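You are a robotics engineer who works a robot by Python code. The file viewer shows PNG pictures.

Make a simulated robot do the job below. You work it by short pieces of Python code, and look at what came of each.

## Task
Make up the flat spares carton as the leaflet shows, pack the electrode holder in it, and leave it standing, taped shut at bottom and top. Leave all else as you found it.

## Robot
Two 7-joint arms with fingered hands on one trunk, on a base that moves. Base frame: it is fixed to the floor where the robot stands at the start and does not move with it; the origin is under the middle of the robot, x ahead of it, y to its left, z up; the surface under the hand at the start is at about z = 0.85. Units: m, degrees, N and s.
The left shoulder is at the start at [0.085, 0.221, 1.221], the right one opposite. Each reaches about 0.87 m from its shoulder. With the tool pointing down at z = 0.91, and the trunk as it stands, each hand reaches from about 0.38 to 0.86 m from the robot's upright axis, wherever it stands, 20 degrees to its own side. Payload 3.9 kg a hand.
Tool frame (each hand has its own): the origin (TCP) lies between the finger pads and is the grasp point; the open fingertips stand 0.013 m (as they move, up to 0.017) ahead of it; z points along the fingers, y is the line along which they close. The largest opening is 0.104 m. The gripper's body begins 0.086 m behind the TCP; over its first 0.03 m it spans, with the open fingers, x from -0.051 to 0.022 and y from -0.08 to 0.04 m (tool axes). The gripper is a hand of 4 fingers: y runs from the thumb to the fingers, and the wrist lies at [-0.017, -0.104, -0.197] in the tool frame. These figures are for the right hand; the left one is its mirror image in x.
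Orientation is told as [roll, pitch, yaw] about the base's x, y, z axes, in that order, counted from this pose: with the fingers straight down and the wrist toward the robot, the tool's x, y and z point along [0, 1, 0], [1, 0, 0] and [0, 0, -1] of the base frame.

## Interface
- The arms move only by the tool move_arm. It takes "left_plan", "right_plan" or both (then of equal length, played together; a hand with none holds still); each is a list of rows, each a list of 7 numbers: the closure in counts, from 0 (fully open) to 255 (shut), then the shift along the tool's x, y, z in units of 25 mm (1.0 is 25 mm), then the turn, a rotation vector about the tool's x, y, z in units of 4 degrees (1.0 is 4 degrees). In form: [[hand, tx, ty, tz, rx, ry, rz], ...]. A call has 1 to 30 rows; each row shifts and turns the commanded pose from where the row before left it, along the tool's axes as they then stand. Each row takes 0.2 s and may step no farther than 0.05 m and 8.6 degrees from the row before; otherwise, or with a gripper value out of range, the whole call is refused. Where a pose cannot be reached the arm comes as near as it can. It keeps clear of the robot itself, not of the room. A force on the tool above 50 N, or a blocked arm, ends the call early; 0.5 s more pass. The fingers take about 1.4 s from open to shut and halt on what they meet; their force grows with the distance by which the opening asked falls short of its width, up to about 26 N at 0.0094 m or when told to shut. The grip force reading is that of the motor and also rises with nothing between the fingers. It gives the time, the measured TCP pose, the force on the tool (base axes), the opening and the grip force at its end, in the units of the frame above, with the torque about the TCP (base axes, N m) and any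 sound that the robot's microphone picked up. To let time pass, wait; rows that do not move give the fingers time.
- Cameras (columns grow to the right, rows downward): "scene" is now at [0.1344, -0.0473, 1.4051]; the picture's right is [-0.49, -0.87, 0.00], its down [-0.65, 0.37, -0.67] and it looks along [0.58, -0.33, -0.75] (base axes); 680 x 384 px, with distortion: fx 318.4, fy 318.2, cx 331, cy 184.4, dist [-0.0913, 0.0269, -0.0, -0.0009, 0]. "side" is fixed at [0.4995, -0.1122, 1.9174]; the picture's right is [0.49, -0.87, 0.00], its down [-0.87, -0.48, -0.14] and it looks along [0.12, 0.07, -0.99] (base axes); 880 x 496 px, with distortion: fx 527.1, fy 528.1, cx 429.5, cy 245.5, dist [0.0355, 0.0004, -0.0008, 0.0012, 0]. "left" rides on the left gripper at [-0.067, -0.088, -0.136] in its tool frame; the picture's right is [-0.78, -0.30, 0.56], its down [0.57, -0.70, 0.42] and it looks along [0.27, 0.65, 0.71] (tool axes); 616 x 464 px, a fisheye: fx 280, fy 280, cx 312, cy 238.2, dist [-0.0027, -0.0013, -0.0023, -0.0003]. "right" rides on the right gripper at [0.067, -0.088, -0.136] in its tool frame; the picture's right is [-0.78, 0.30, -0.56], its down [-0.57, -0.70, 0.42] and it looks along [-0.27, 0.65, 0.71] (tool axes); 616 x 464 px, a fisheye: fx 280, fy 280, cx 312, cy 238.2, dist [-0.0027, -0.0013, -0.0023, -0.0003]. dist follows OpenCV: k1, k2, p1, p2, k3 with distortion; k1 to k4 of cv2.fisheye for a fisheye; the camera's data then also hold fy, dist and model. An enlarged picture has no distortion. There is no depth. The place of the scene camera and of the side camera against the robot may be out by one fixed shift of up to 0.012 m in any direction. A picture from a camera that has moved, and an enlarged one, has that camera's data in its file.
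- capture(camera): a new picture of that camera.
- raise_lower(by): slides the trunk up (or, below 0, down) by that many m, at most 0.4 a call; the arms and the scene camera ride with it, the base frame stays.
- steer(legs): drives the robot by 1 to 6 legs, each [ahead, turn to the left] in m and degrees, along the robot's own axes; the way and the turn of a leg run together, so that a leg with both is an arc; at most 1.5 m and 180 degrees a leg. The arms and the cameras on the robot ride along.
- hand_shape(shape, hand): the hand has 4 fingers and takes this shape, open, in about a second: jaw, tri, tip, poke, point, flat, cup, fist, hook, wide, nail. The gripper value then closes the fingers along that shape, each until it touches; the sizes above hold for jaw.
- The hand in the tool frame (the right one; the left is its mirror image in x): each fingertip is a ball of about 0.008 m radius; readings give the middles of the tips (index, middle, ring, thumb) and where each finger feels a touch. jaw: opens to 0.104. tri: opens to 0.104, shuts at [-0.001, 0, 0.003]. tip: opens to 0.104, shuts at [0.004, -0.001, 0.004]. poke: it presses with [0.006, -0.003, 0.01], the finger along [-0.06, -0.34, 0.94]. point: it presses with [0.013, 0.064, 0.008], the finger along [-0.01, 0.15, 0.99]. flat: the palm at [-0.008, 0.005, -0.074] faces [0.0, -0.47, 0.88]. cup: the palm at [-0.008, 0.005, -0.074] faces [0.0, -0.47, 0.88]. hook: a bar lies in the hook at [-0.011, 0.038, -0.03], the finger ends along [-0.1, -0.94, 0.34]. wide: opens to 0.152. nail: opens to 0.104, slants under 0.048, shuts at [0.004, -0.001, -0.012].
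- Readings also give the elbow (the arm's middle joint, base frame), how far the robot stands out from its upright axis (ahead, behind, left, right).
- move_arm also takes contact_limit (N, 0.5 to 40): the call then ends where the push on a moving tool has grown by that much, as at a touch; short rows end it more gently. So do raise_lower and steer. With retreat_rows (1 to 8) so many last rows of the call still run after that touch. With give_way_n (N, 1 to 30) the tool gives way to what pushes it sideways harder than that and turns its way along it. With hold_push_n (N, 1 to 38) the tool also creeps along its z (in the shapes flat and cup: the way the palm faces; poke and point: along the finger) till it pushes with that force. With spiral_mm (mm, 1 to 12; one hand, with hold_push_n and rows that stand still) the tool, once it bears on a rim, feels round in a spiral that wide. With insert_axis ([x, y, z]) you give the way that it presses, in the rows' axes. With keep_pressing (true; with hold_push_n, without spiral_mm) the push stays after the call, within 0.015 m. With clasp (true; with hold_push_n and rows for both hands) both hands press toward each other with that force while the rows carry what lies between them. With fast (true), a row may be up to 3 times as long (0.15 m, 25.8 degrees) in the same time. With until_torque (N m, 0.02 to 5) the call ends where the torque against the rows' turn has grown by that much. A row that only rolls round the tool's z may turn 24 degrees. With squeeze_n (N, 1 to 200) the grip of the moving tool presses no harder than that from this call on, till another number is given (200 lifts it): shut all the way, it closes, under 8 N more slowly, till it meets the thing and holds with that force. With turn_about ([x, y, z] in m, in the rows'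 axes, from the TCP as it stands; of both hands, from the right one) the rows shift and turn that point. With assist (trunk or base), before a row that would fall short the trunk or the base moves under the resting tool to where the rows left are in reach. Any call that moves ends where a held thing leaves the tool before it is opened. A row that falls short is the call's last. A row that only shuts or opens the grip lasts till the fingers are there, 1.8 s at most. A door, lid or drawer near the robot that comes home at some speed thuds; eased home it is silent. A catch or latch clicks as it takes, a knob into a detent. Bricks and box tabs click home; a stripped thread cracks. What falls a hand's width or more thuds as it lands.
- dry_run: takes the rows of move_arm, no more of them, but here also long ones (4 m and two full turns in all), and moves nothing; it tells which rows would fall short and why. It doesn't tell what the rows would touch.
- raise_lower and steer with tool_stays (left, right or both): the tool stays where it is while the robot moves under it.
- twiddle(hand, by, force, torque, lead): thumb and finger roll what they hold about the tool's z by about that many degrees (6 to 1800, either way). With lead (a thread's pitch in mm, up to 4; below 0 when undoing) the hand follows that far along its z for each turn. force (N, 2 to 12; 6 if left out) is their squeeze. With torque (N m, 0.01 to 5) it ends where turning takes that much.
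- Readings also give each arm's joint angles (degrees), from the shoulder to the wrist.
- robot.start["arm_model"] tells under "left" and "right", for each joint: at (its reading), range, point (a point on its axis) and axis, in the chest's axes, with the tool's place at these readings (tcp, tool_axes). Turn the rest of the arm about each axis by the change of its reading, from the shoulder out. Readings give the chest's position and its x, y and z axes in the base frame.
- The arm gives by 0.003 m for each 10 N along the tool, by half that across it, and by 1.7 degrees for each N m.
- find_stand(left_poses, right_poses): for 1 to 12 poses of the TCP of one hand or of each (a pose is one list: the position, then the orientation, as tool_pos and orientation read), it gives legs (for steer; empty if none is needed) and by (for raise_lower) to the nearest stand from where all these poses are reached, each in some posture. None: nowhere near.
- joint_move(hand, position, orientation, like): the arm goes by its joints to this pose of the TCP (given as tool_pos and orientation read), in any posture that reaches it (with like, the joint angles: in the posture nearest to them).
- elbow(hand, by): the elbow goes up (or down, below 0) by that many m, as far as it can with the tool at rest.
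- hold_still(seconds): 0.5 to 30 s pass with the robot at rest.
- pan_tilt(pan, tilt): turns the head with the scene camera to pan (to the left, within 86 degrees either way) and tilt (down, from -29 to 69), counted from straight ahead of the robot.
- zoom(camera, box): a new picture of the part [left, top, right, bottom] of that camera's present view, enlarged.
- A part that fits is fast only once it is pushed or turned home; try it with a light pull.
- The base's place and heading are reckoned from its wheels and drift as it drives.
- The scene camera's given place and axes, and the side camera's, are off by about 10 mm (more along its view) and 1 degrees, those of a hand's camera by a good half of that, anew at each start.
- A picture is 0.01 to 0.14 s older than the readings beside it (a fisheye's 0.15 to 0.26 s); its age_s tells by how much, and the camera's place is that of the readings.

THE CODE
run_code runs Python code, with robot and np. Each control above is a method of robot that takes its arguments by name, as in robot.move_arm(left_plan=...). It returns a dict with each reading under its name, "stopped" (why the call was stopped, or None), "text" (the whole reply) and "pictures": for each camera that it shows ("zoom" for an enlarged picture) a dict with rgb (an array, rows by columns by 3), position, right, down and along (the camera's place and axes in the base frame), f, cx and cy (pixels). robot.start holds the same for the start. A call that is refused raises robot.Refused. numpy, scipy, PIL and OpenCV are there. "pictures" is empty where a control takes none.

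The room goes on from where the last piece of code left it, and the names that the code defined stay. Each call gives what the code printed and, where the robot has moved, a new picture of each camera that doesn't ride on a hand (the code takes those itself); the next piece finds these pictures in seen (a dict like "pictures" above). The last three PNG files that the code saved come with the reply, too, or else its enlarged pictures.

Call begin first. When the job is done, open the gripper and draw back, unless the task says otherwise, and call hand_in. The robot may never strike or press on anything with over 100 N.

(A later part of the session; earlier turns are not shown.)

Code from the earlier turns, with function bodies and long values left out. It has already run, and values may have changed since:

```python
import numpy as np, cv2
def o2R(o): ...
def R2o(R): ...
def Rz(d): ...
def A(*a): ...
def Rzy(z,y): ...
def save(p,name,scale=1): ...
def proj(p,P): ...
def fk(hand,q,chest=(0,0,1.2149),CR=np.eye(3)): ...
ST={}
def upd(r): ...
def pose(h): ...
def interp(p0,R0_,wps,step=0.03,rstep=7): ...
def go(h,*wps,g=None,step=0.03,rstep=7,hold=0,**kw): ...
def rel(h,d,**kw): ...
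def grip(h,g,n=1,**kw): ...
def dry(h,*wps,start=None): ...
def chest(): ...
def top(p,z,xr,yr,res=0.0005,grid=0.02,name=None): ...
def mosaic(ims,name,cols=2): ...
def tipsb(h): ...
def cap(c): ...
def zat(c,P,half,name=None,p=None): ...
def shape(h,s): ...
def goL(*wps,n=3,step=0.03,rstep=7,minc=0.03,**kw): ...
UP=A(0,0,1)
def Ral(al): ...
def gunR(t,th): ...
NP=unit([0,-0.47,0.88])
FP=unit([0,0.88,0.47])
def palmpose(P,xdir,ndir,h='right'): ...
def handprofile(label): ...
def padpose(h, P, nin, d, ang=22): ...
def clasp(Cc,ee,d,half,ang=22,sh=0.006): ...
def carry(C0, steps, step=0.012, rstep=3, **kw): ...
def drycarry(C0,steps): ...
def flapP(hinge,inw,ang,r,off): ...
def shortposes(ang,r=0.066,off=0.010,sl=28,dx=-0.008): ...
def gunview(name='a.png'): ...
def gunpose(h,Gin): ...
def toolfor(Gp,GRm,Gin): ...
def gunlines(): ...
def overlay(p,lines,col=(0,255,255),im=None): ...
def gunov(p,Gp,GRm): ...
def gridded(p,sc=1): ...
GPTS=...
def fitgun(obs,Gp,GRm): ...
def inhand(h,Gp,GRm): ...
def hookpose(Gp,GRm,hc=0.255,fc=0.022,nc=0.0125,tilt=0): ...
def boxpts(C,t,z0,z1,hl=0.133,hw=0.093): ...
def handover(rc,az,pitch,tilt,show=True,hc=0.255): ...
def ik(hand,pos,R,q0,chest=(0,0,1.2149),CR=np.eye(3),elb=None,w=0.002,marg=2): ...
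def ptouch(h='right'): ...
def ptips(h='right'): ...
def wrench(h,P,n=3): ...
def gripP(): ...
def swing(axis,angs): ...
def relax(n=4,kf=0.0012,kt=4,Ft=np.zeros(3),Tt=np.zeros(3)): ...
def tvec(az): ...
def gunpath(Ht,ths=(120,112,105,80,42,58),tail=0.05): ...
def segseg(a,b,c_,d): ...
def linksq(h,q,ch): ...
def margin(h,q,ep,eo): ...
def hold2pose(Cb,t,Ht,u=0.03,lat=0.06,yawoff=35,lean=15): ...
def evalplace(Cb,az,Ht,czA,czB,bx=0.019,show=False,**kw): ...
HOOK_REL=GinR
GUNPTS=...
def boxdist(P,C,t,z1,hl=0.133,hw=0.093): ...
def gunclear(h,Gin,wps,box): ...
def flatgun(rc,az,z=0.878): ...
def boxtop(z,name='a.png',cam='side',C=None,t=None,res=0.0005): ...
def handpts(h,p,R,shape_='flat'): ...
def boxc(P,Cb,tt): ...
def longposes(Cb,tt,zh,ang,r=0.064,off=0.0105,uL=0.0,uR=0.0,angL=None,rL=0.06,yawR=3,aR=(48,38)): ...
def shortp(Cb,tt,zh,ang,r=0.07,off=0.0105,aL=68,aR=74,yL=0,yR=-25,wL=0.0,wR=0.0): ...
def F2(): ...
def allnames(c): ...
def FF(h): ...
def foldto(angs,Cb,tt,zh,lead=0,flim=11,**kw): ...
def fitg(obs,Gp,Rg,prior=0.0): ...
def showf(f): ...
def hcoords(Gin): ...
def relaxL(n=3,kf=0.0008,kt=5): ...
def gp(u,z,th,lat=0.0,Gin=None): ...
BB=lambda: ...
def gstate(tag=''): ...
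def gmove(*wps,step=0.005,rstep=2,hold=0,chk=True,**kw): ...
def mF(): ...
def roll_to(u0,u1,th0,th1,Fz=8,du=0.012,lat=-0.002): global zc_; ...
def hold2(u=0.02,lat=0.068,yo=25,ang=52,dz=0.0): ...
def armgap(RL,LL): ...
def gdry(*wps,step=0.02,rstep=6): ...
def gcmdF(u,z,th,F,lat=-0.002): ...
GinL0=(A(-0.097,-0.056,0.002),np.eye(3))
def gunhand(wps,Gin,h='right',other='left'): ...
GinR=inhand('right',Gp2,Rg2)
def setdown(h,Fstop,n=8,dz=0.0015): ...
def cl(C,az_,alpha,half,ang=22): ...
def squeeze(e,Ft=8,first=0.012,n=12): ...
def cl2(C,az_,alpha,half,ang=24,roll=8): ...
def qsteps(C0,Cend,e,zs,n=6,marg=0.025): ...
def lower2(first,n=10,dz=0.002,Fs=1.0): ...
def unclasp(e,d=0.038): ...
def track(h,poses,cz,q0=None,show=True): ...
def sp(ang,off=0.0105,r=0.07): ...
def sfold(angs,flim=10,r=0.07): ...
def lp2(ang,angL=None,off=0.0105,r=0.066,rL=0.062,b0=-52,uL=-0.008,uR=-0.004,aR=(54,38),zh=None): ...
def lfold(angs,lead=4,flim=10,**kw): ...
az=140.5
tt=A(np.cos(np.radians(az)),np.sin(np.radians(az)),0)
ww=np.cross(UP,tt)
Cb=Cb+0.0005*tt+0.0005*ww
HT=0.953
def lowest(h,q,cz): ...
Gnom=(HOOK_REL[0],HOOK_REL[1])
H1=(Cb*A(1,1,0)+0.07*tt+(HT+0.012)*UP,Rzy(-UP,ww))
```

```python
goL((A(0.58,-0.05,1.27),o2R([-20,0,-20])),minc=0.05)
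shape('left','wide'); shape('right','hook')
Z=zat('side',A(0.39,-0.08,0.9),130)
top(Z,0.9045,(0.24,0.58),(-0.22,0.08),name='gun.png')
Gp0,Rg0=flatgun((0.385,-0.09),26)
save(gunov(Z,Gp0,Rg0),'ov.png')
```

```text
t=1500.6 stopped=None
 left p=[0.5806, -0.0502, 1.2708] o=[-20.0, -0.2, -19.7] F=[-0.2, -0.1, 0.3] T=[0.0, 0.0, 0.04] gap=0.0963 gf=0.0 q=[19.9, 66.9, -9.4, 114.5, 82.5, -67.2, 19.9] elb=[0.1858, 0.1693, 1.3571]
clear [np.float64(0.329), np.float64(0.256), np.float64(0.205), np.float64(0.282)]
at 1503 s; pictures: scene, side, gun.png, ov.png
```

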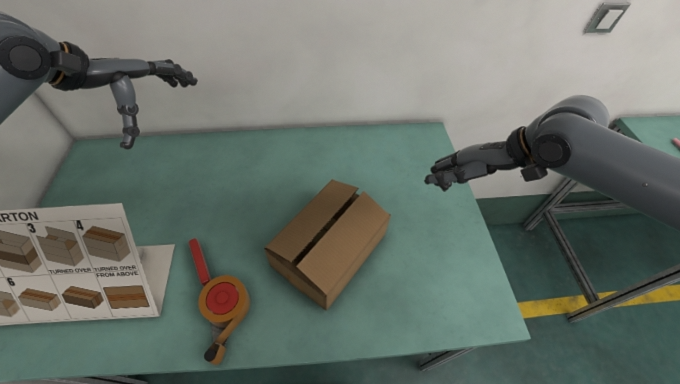

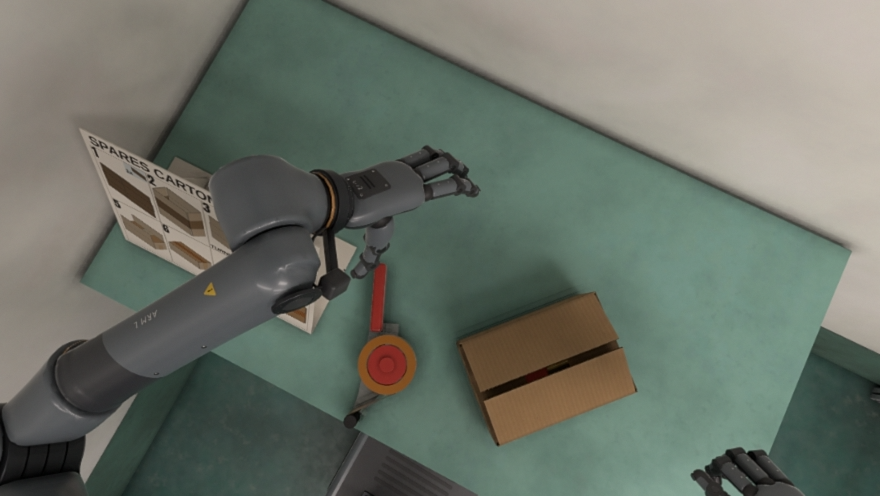

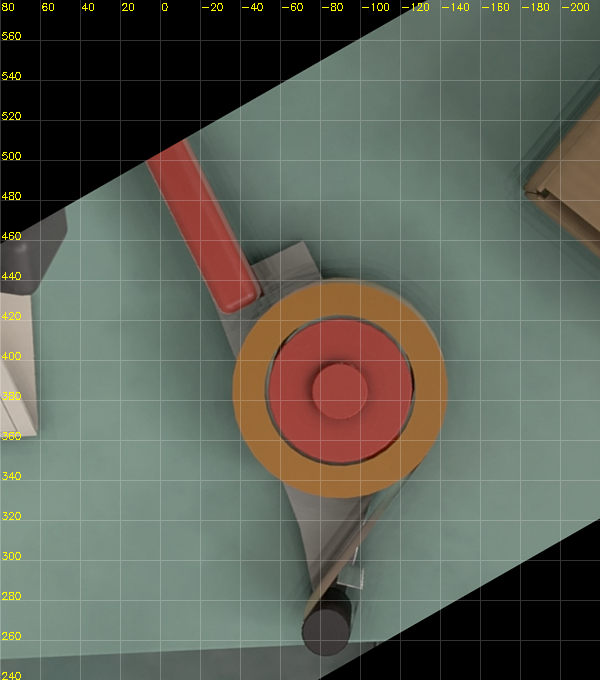

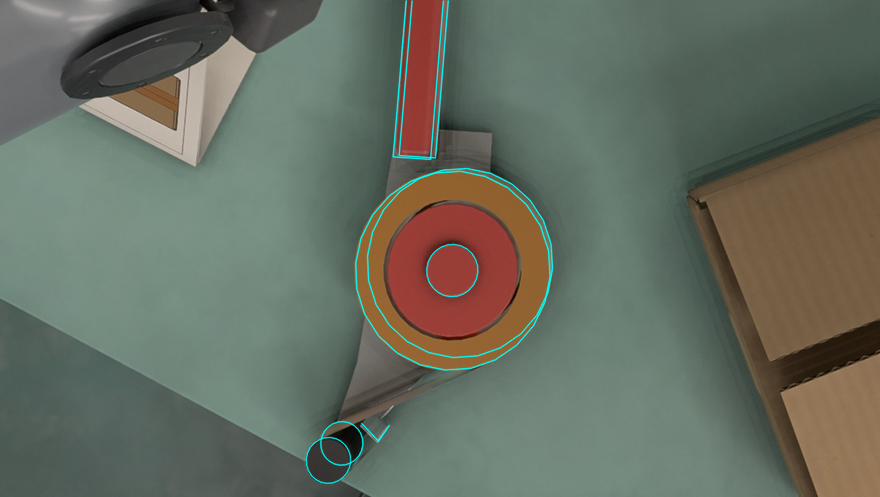

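```python
Gp0,Rg0=flatgun((0.3845,-0.09),26)
PG=A(0.3845,-0.09,0.879)-0.008*Rg0[:,0]-0.0015*Rg0[:,1]; RG=Rg0.copy()
print(PG,R2o(RG),chest()[0])
wps=[(A(0.44,-0.095,1.18),RG),(A(0.385,-0.095,1.08),RG),(PG+0.07*UP,RG),(PG,RG)]
P=interp(*pose('left'),wps,0.04,10)
track('left',P,chest()[0][2]);
dry('left',*wps);
```

```text
[ 0.3767 -0.0922  0.879 ] [  0.   0. -64.] [ 0.0175 -0.3114  1.4561]
left 1.4561 [(25, np.float64(0.13)), (20, np.float64(0.12)), (16, np.float64(0.12)), (12, np.float64(0.12)), (7, np.float64(0.13)), (6, np.float64(0.13)), (6, np.float64(0.13)), (7, np.float64(0.13)), (11, np.float64(0.12)), (14, np.float64(0.11)), (19, np.float64(0.1)), (24, np.float64(0.09)), (31, np.float64(0.08)), (38, np.float64(0.07))] [ 18.  77. -14. 119.  90. -58.  12.] [  5.  63. -58. 106.  63. -22. -33.]
11 rows: every row is in reach
left fingertips at the last pose, as now bent (base frame): [[0.399, -0.172, 0.893], [0.423, -0.162, 0.892], [0.447, -0.151, 0.896], [0.34, -0.017, 0.894]]
at 1503 s; pictures: scene, side
```

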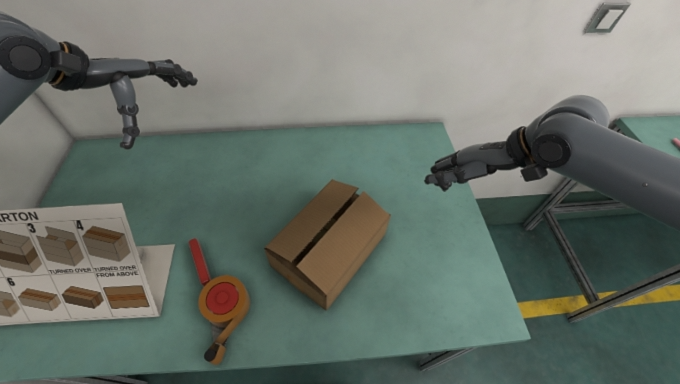

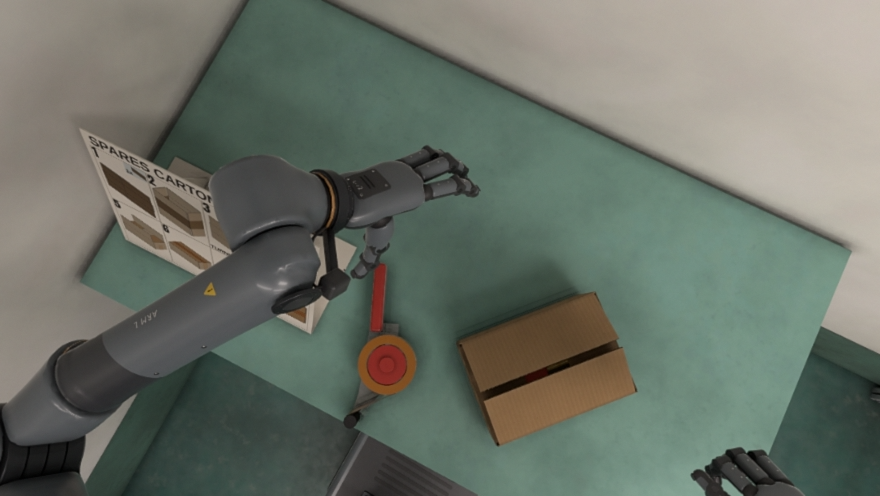

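```python
grip('left',35)
goL(*wps[:3],minc=0.035)
pl=cap('left'); save(gunov(pl,Gp0,Rg0),'l.png')
print(tipsb('left').round(3))
```

```text
t=1504.2 stopped=None
 left p=[0.5798, -0.0495, 1.2703] o=[-19.8, -0.2, -19.9] F=[-0.5, -0.2, 0.2] T=[-0.01, -0.03, -0.01] gap=0.1177 gf=0.1 q=[19.7, 66.9, -9.4, 114.6, 82.3, -67.1, 19.9] elb=[0.1838, 0.1706, 1.3593]
  | left_mean force: [0.29, 0.04, -0.07]
  | right_mean force: [0.2, -0.07, 0.06]
t=1510.9 stopped=None
 left p=[0.3749, -0.0914, 0.9489] o=[-0.2, -0.2, -63.7] F=[-0.2, 0.3, -0.9] T=[0.02, 0.02, -0.03] gap=0.1335 gf=0.2 q=[-13.6, 57.0, -30.4, 119.2, 61.4, -42.0, -38.5] elb=[0.0489, 0.1459, 1.2863]
clear [np.float64(0.406), np.float64(0.103), np.float64(0.098), np.float64(0.163)]
[[ 0.394 -0.161  0.955]
 [ 0.417 -0.152  0.955]
 [ 0.44  -0.141  0.957]
 [ 0.342 -0.025  0.953]]
at 1511 s; pictures: scene, side, l.png
```

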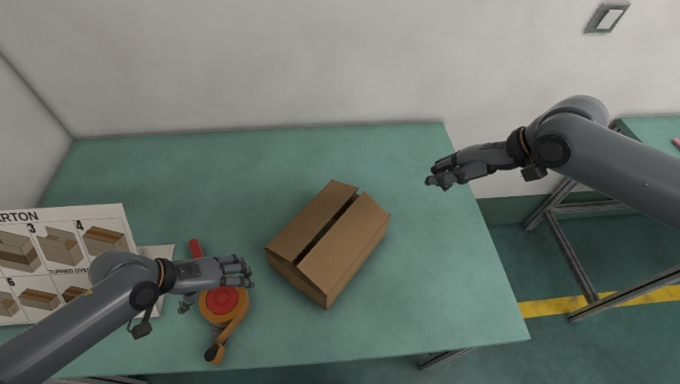

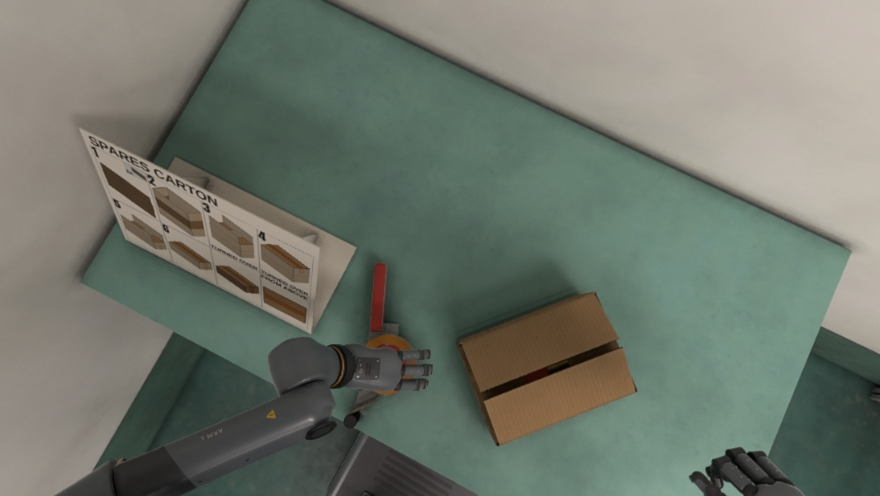

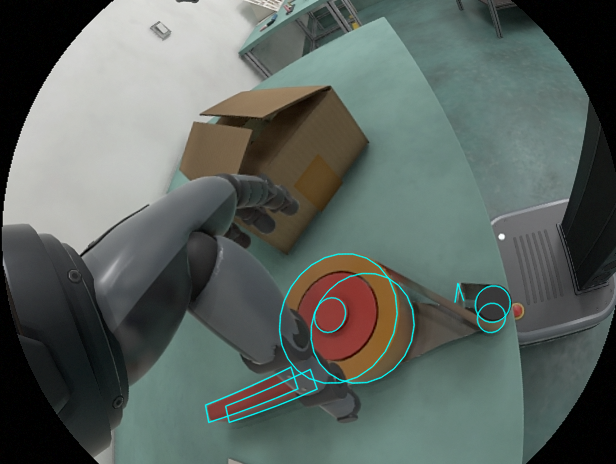

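```python
r=goL((PG,RG),step=0.012,n=10,minc=0.03,contact_limit=4)
print(tipsb('left').round(3))
if not r['stopped']:
    grip('left',255,n=3,squeeze_n=200)
    print(ST['left_fingertips'])
```

```text
t=1514.2 stopped=None
 left p=[0.3786, -0.0915, 0.8809] o=[0.0, -0.1, -64.4] F=[-0.8, 1.0, -0.3] T=[-0.01, -0.01, 0.02] gap=0.1334 gf=0.0 q=[-8.9, 50.4, -36.6, 105.7, 63.3, -37.5, -47.1] elb=[0.067, 0.1253, 1.2569]
  | left_touch: [-, -, -, [-0.0018, -0.0532, -0.0228]]
clear [np.float64(0.379), np.float64(0.07), np.float64(0.071), np.float64(0.134)]
[[ 0.397 -0.162  0.887]
 [ 0.42  -0.153  0.887]
 [ 0.443 -0.142  0.889]
 [ 0.346 -0.025  0.885]]
t=1515.9 stopped=None
 left p=[0.378, -0.0916, 0.8831] o=[0.0, 0.2, -64.2] F=[-1.9, -0.6, 5.2] T=[0.08, -0.01, 0.02] gap=0.1099 gf=26.3 q=[-9.0, 50.4, -36.6, 106.1, 62.3, -37.7, -46.2] elb=[0.067, 0.1253, 1.2569]
  | left_mean force: [-0.31, -0.72, 1.62]
  | left_touch: [[-0.0103, 0.0502, -0.0214], [0.0111, 0.0529, 0.0039], -, [-0.0006, -0.0528, -0.02]]
  | right_mean force: [-0.03, 0.15, -0.07]
[[-0.0125, 0.0611, 0.0008], [0.012, 0.0576, 0.0041], [0.0338, 0.0531, -0.0001], [0.0003, -0.0601, 0.0006]]
at 1516 s; pictures: scene, side
```

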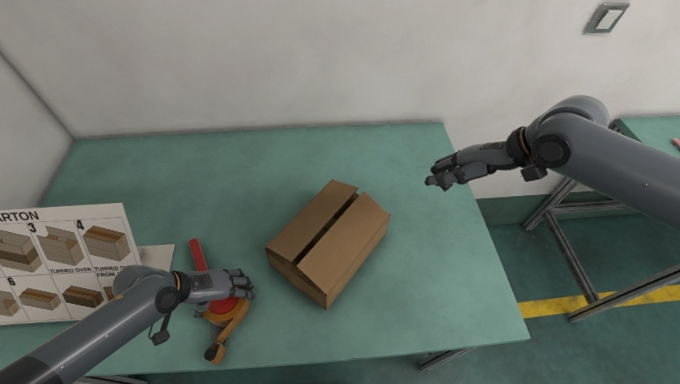

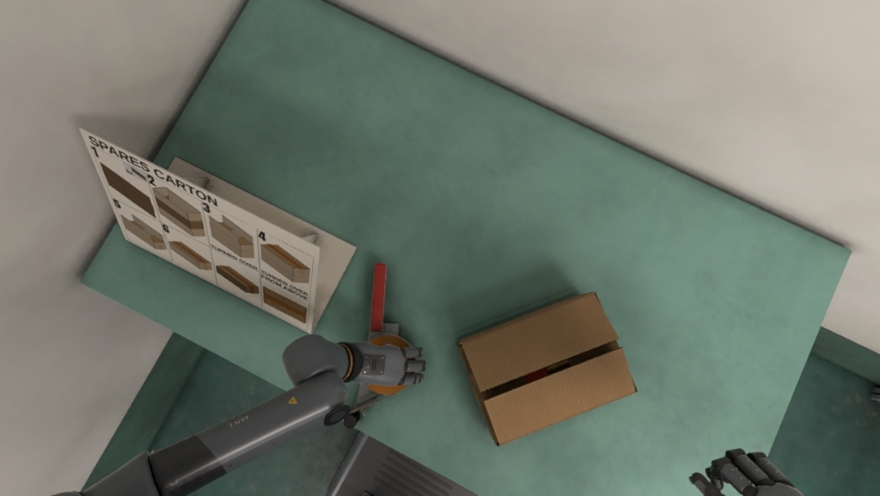

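```python
GinL=inhand('left',Gp0,Rg0); print(GinL)
rel('left',(0,0,0.03),step=0.006,hold=2)
pl=cap('left'); save(gunov(pl,*gunpose('left',GinL)),'l.png')
Z=zat('scene',gunpose('left',GinL)[0]+0.12*Rg0[:,0],110); save(gunov(Z,*gunpose('left',GinL)),'z.png')
```

```text
(array([-0.0987, -0.0576,  0.0053]), array([[ 1.    ,  0.0035,  0.    ],
       [-0.0035,  1.    ,  0.0035],
       [ 0.    , -0.0035,  1.    ]]))
t=1517.5 stopped=None
 left p=[0.3781, -0.0912, 0.9109] o=[-0.1, 0.1, -64.4] F=[0.2, -0.4, -4.0] T=[-0.07, 0.07, 0.0] gap=0.0965 gf=26.2 q=[-10.7, 53.5, -34.4, 111.9, 61.7, -39.6, -42.7] elb=[0.06, 0.1325, 1.2687]
  | left_mean force: [0.31, 0.14, -3.93]
  | left_touch: [[-0.0118, 0.0514, -0.0201], [0.011, 0.0549, 0.0034], [0.0318, 0.0485, 0.0004], [-0.0018, -0.0508, -0.0208]]
  | right_mean force: [0.0, -0.12, -0.03]
at 1518 s; pictures: scene, side, l.png, z.png
```

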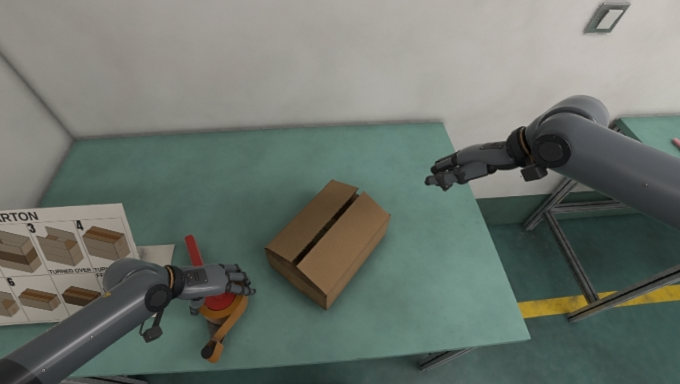

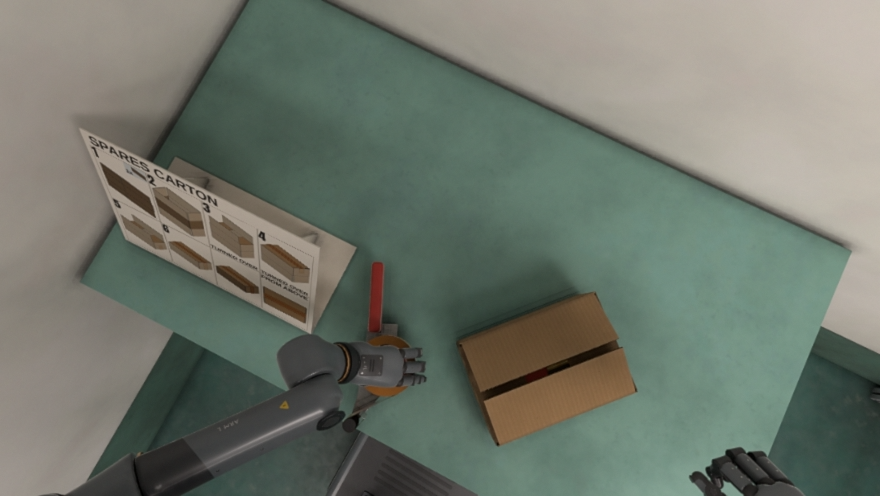

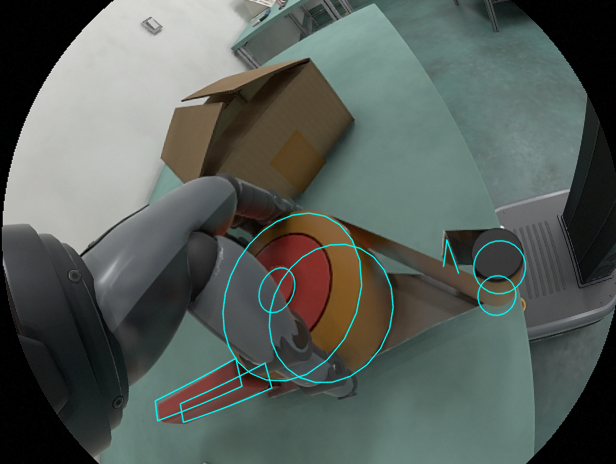

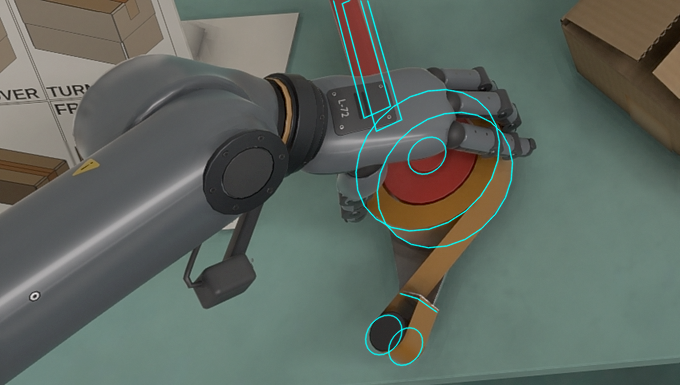

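```python
Gh,Rh,LH,RH=handover((0.49,-0.195,1.22),25,40,5,show=False)
wps=[(A(0.385,-0.095,1.08),RG),(A(0.44,-0.095,1.18),RG),LH]
gunclear('left',GinL,wps,(Cb,tt,0.99))
goL(*wps,step=0.025,rstep=5,minc=0.035)
Gp,Rg=gunpose('left',GinL)
pl=cap('left'); Z1=zat('scene',Gp+0.15*Rg[:,0],200); Z2=zat('side',Gp+0.15*Rg[:,0],170)
save(gunov(pl,Gp,Rg),'l.png'); save(gunov(Z1,Gp,Rg),'z1.png'); save(gunov(Z2,Gp,Rg),'z2.png')
```

```text
gun clearance: box 0.078 leaflet 0.066 lowest 0.898
t=1525.2 stopped=None
 left p=[0.4804, -0.1967, 1.2191] o=[40.0, 4.1, -61.7] F=[0.8, 0.6, -3.0] T=[-0.06, 0.07, 0.01] gap=0.0965 gf=26.0 q=[0.6, 20.3, -35.2, 142.1, -1.9, -84.3, -33.5] elb=[0.1149, -0.0015, 1.1772]
  | left_touch: [[-0.011, 0.0512, -0.0195], [0.0117, 0.0546, 0.005], [0.0318, 0.0473, 0.0008], [-0.0006, -0.0505, -0.0199]]
clear [np.float64(0.31), np.float64(0.299), np.float64(0.295), np.float64(0.338)]
at 1525 s; pictures: scene, side, l.png, z1.png, z2.png
```

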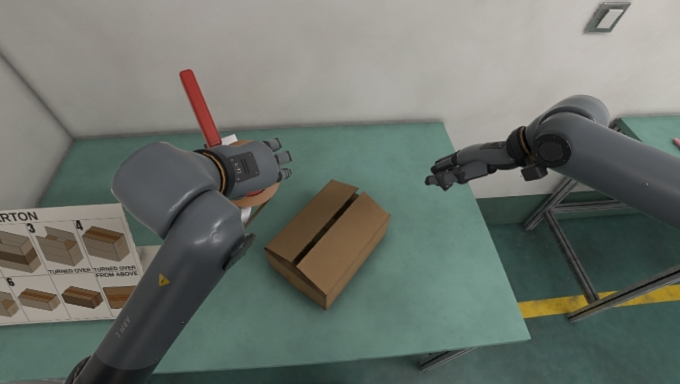

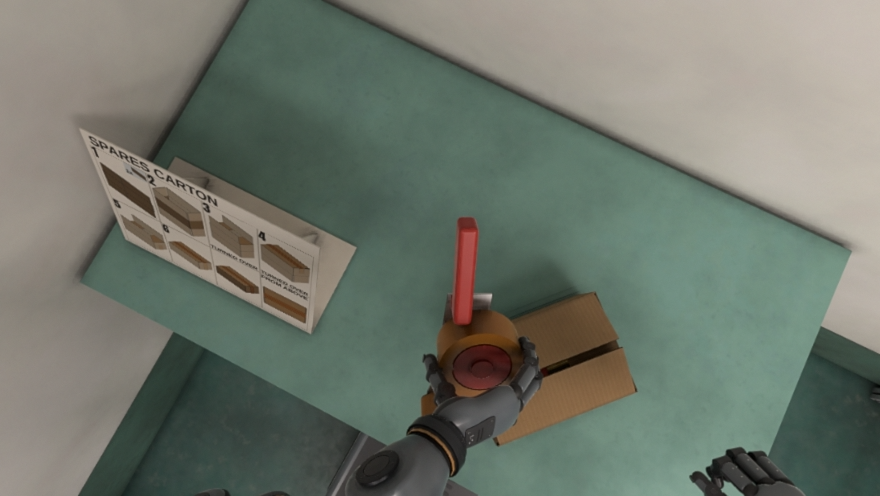

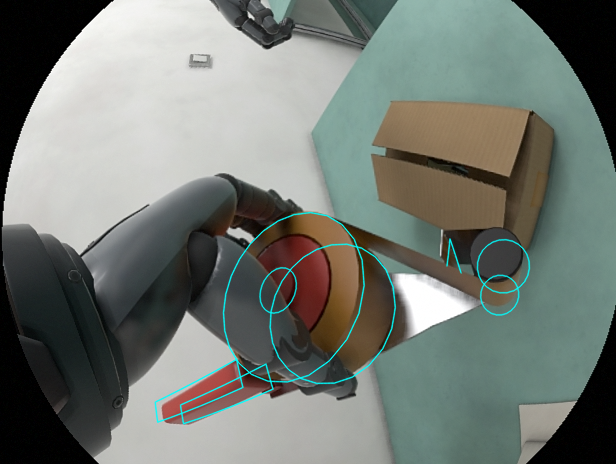

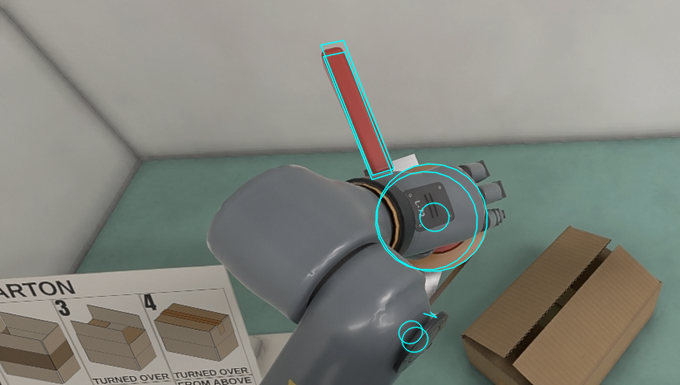

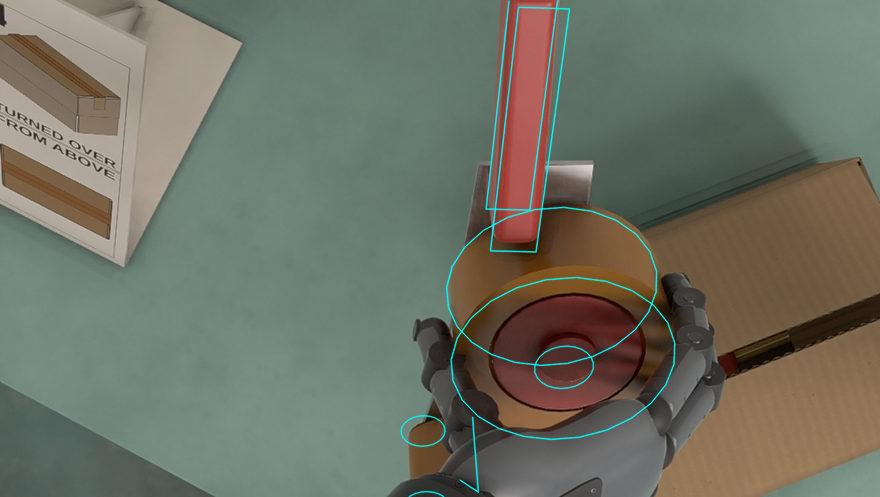

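```python
rel('left',(0.02,-0.005,0),step=0.01)
upd(robot.elbow(hand='left',by=0.08)); print(ST['left_joint angles'],ST['left_elbow'])
Gp,Rg=gunpose('left',GinL)
pl=cap('left'); Z1=zat('scene',Gp+0.2*Rg[:,0],130); Z2=zat('side',Gp+0.17*Rg[:,0]+0.03*Rg[:,1],190)
save(pl['rgb'],'l.png'); save(Z1['rgb'],'z1.png'); save(Z2['rgb'],'z2.png')
for k in ('rt','he','hf','hub','pc'):
    P_=Gp+Rg@np.array(GPTS[k]); print(k,proj(pl,P_).round(0),proj(Z1,P_).round(0),proj(Z2,P_).round(0))
```

```text
t=1526.3 stopped=None
 left p=[0.5028, -0.2017, 1.2186] o=[40.0, 4.1, -61.7] F=[-0.7, 0.4, -4.8] T=[-0.06, 0.04, 0.01] gap=0.0965 gf=26.2 q=[4.1, 19.3, -33.9, 138.2, 0.0, -84.0, -33.6] elb=[0.1351, -0.0094, 1.1777]
  | left_touch: [[-0.0106, 0.0499, -0.019], [0.0114, 0.0549, 0.0045], [0.0322, 0.0479, 0.0009], [-0.0017, -0.0513, -0.0195]]
[16.1, 45.3, -43.0, 140.8, 9.7, -77.5, -9.1] [0.1858, 0.0997, 1.2506]
rt [499. 263.] [474. 488.] [365. 512.]
he [156. 410.] [350.  40.] [477.  58.]
hf [239. 371.] [426. 235.] [446. 279.]
hub [276. 288.] [504. 304.] [490. 384.]
pc [254. 339.] [471. 210.] [515. 211.]
at 1528 s; pictures: scene, side, l.png, z1.png, z2.png
```

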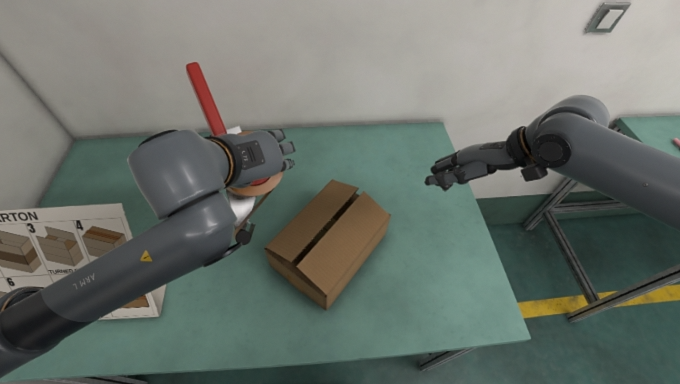

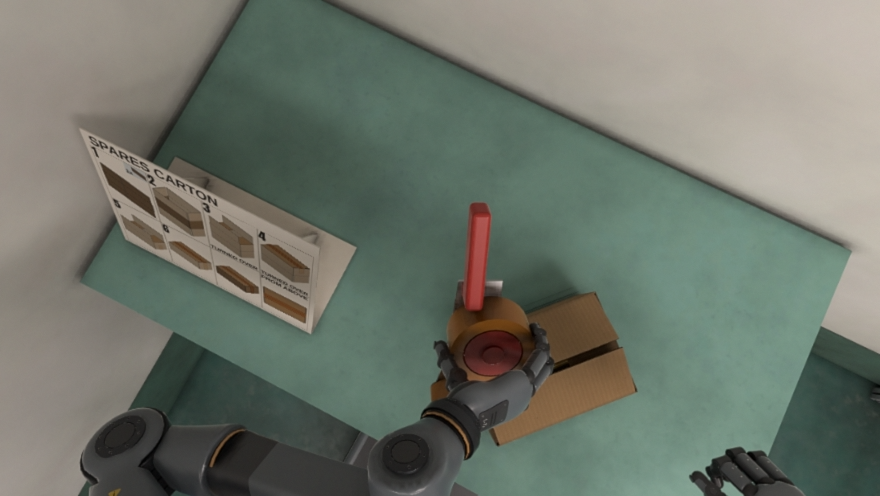

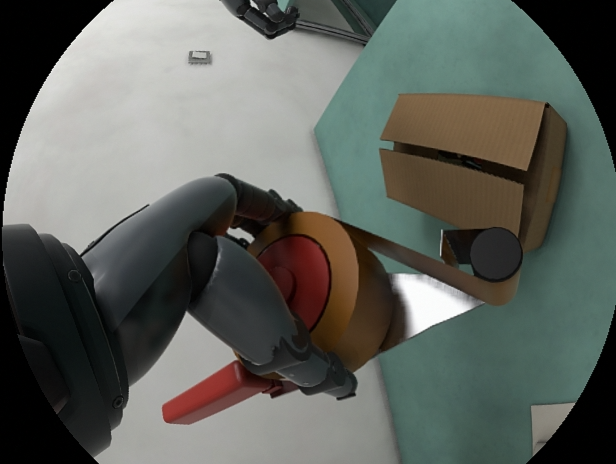

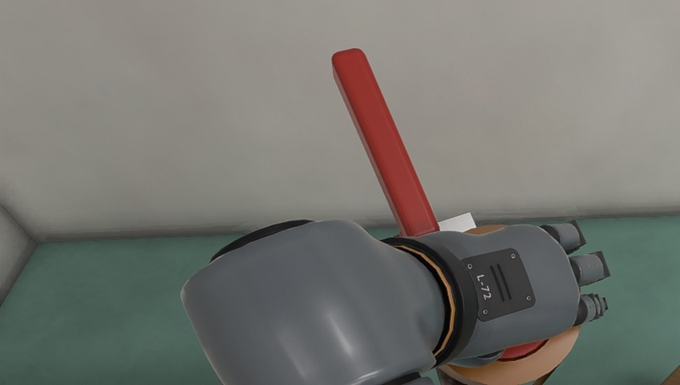

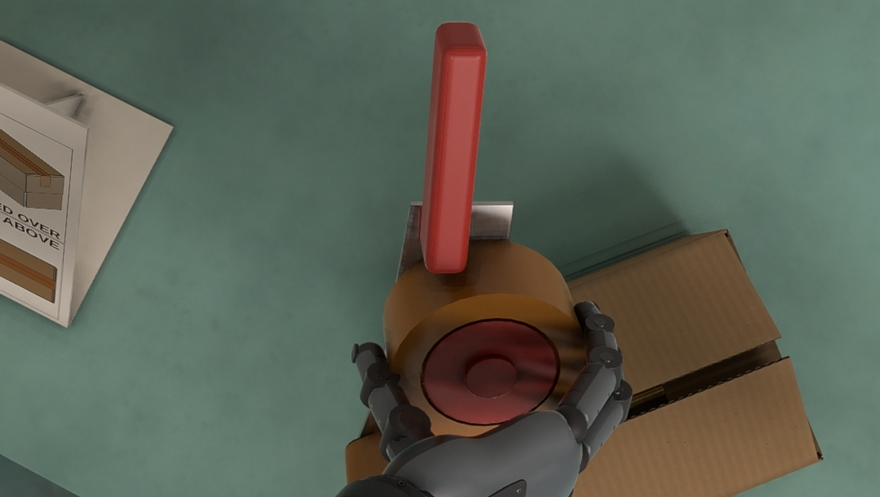

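```python
obs=[(pl,'rt',(496,253)),(pl,'he',(162,412)),(pl,'hf',(241,371)),(Z1,'he',(347,48)),(Z2,'he',(466,54)),(Z2,'hf',(446,274)),(Z2,'hub',(491,377)),(Z2,'pc',(513,203))]
Gp2,Rg2=fitg(obs,Gp,Rg)
GinL=inhand('left',Gp2,Rg2); print(GinL)
save(gunov(Z2,Gp2,Rg2),'z2.png')
SP=toolfor(Gp2,Rg2,HOOK_REL); SP=(SP[0]-0.005*(SP[1]@FP),SP[1])
print(SP[0],R2o(SP[1]))
nrm=SP[1]@NP; print('palm normal',nrm,'fingers',SP[1]@FP)
W1=(A(0.50,-0.45,1.27),o2R([20,20,40]))
wps=[W1,(SP[0]-0.19*nrm,SP[1]),(SP[0]-0.09*nrm,SP[1]),SP]
track('right',interp(*pose('right'),wps,0.05,12),chest()[0][2]); dry('right',*wps);
```

```text
res mm [[-0.5, 0.6], [0.1, 1.1], [2.2, -0.5], [-0.6, -1.4], [1.4, -0.7], [-0.2, 0.4], [1.3, 0.6], [-0.8, 1.3]] d [ 1.7 -3.8 -2.6] rot [-0.4  0.5  1.9]
(array([-0.1004, -0.0532,  0.0069]), array([[ 0.9995,  0.0292, -0.0141],
       [-0.0295,  0.9994, -0.0153],
       [ 0.0137,  0.0157,  0.9998]]))
[ 0.6015 -0.0563  1.3317] [82.9716 43.3309 -1.7578]
palm normal [-0.3897  0.8878  0.2448] fingers [ 0.6161  0.4489 -0.6472]
right 1.456 [(19, None), (19, None), (21, None), (24, None), (29, None), (34, None), (38, None), (41, None), (44, None), (46, None), (48, None), (48, None), (43, None), (38, None), (34, None), (30, None)] [ 21.  81. -29. 125.  88. -62.   9.] [ 49.   7. -44.  93.  39. -54. 130.]
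14 rows: every row is in reach
right fingertips at the last pose, as now bent (base frame): [[0.635, -0.073, 1.318], [0.623, -0.069, 1.299], [0.604, -0.076, 1.288], [0.674, -0.095, 1.339]]
at 1528 s; pictures: scene, side, z2.png
```

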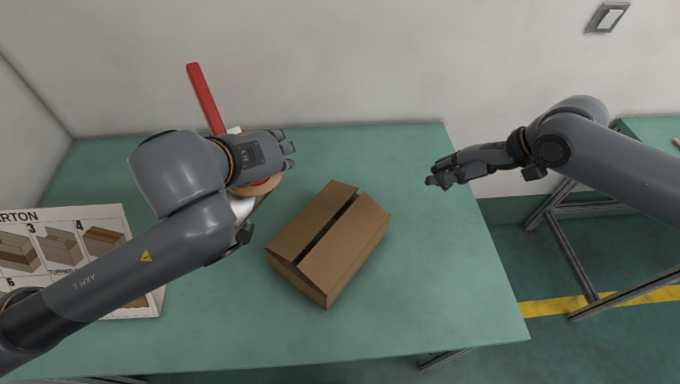

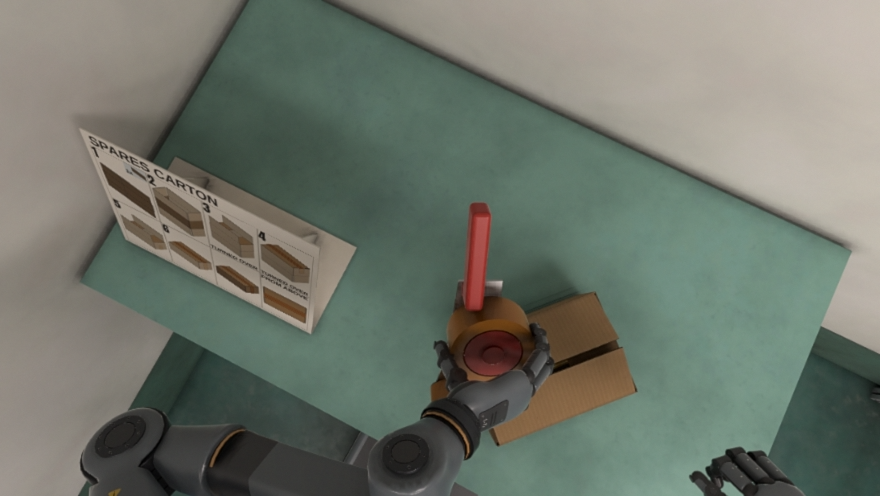

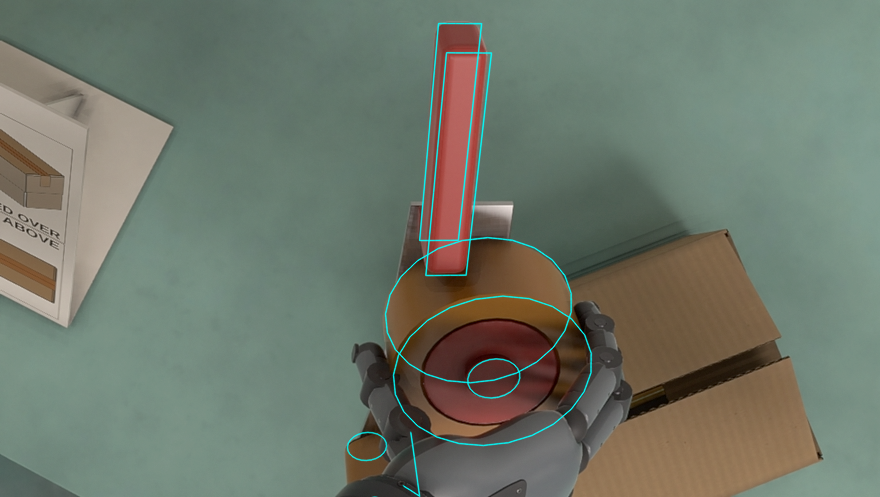

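```python
go('right',*wps[:3],step=0.025,rstep=6,g=0)
pr=cap('right'); save(gunov(pr,Gp2,Rg2),'r.png')
```

```text
t=1533.6 stopped=None
 right p=[0.6362, -0.1379, 1.3115] o=[83.1, 43.2, -1.9] F=[-1.1, 0.7, 0.0] T=[0.01, -0.01, -0.01] gap=0.0397 gf=0.1 q=[48.5, 22.3, -45.2, 96.5, 52.3, -47.5, 124.9] elb=[0.336, -0.5873, 1.2927]
  | left_touch: [[-0.0117, 0.0515, -0.0183], [0.011, 0.054, 0.0045], [0.0315, 0.0481, 0.0017], [-0.0008, -0.0509, -0.0189]]
at 1534 s; pictures: scene, side, r.png
```

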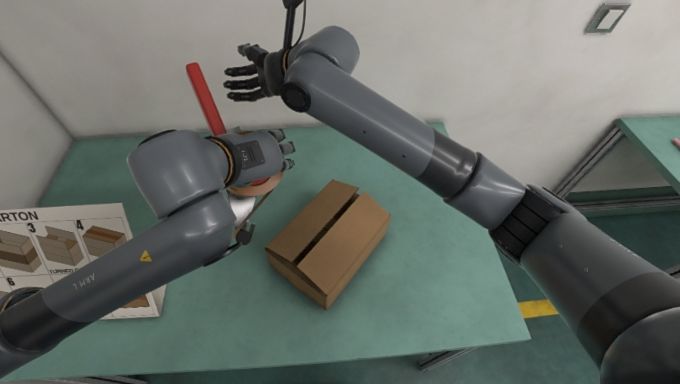

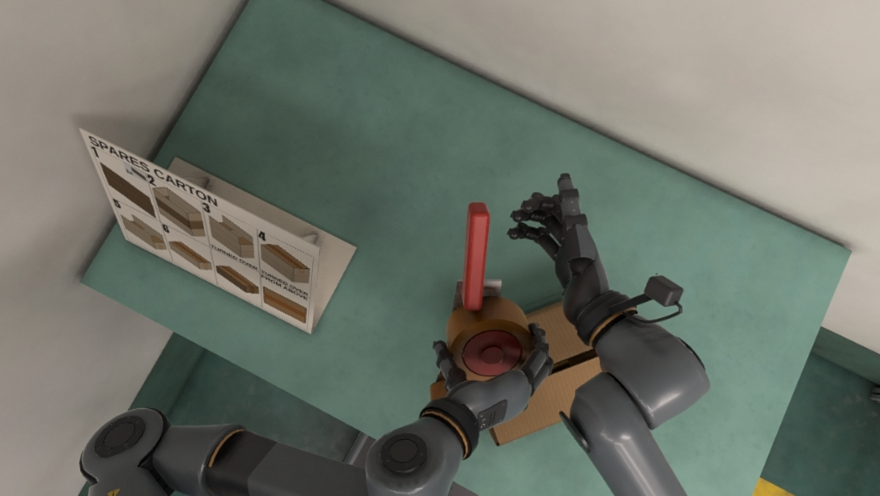

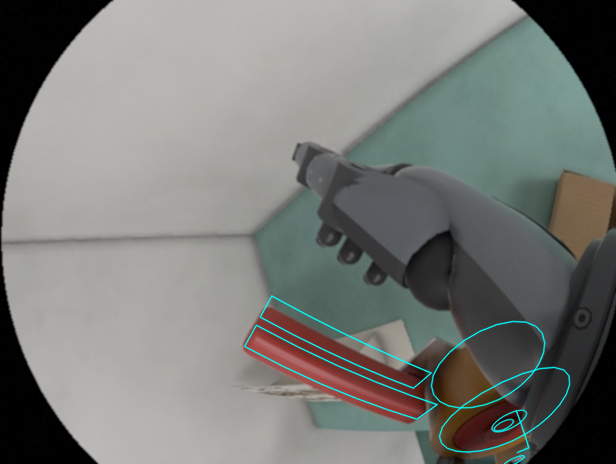

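```python
print(ptips())
for k in ('he','hf','hb'):
    print(k,proj(pr,Gp2+Rg2@np.array(GPTS[k])).round(0))
Zr=zat('right',Gp2+Rg2@A(0.23,0.031,0),150,p=pr); save(Zr['rgb'],'zr.png'); save(gunov(Zr,Gp2,Rg2),'zr2.png')
for k in ('he','hf','hb'):
    print(k,proj(Zr,Gp2+Rg2@np.array(GPTS[k])).round(0))
showf(hcoords)
```

```text
[[0.018, 0.052, 0.038], [-0.003, 0.06, 0.041], [-0.025, 0.051, 0.039], [0.058, 0.053, 0.008]]
he [250. 336.]
hf [426. 412.]
hb [265. 306.]
he [126. 188.]
hf [397. 333.]
hb [150. 144.]
hcoords (Gin) 
| np .array X_ FP NP build_list3 call1 =>B 
| (0.294, 0.22) get_iter h_ swap2 build_list0 swap2 get_iter for_iter66 =>h_, B Gin 0 [] Gin 1 [] A h_ 0.031 0 call3 @ + PALM - @ .round 4 call1 .tolist call0 list_append2 jump_backward68 end_for swap2 =>h_ B, Gin 1 [] @ .round 2 call1 .tolist call0 build_tuple2 return_value 
| swap2 
| swap2 =>h_ reraise0
at 1534 s; pictures: zr.png, zr2.png
```

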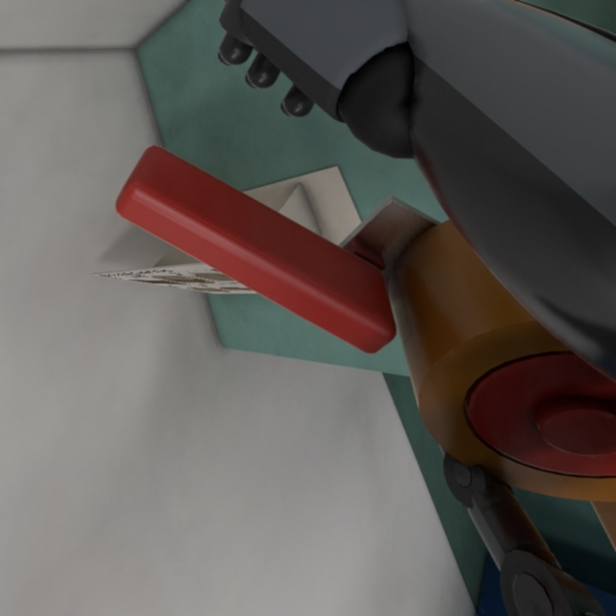

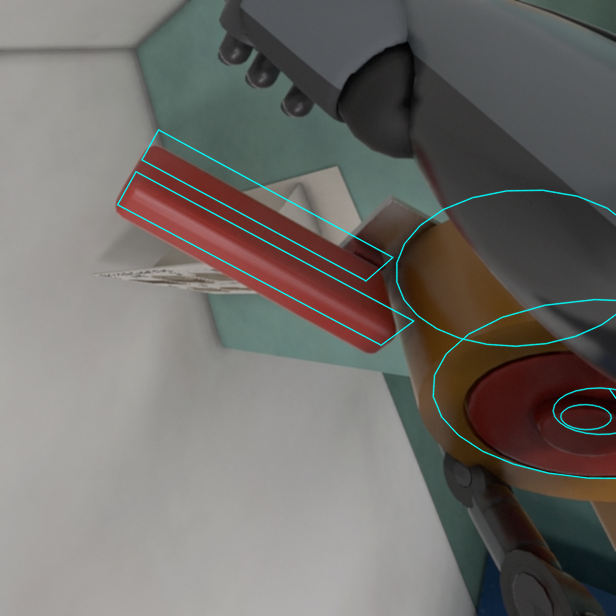

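```python
r=go('right',(SP[0]-0.03*nrm,SP[1]),step=0.006,contact_limit=2.5)
print(ptouch())
if not r['stopped']:
    r=go('right',(SP[0]+0.008*nrm,SP[1]),step=0.003,contact_limit=2.5)
print(ptouch(), (pose('right')[0]-SP[0])@nrm)
print(hcoords(inhand('right',*gunpose('left',GinL))))
pr=cap('right'); save(gunov(pr,*gunpose('left',GinL)),'r.png')
Z2=zat('side',Gp2+0.22*Rg2[:,0]+0.03*Rg2[:,1],130); save(Z2['rgb'],'z2.png')
```

```text
t=1536.6 stopped=None
 right p=[0.6157, -0.0819, 1.3224] o=[83.1, 43.4, -1.4] F=[-0.5, -0.6, -0.2] T=[-0.05, 0.02, -0.01] gap=0.0397 gf=0.0 q=[51.7, 15.7, -48.3, 94.1, 45.6, -48.5, 131.6] elb=[0.3424, -0.5535, 1.2973]
  | left_touch: [[-0.0109, 0.0517, -0.0175], [0.0114, 0.0538, 0.0035], [0.0318, 0.0488, 0.0013], [-0.0012, -0.0517, -0.0188]]
None
t=1539.4 stopped=stopped in row 12 (right hand): the force on the tool changed by as much as was asked; the commanded pose now lies on the row's line, as far along as the tool got
 right p=[0.6024, -0.0593, 1.331] o=[83.0, 43.3, -1.5] F=[1.1, -0.8, -0.7] T=[0.02, -0.04, 0.0] gap=0.0397 gf=0.0 q=[52.6, 12.3, -49.1, 93.4, 42.0, -49.8, 134.6] elb=[0.344, -0.5355, 1.2974]
  | left_touch: [[-0.0113, 0.0512, -0.0175], [0.0111, 0.0543, 0.004], [0.0324, 0.0484, 0.001], [-0.0018, -0.0502, -0.0184]]
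  | right_touch: [-, -, [-0.0347, 0.032, -0.0628], -]
[None, None, [-0.027, 0.029, -0.003], None] -0.0032307807463669686
([[0.0239, 0.0206, 0.0189], [-0.0473, 0.0076, 0.0036]], [[0.96, 0.22, -0.16], [0.18, -0.03, 0.98], [0.21, -0.98, -0.07]])
at 1539 s; pictures: scene, side, r.png, z2.png
```

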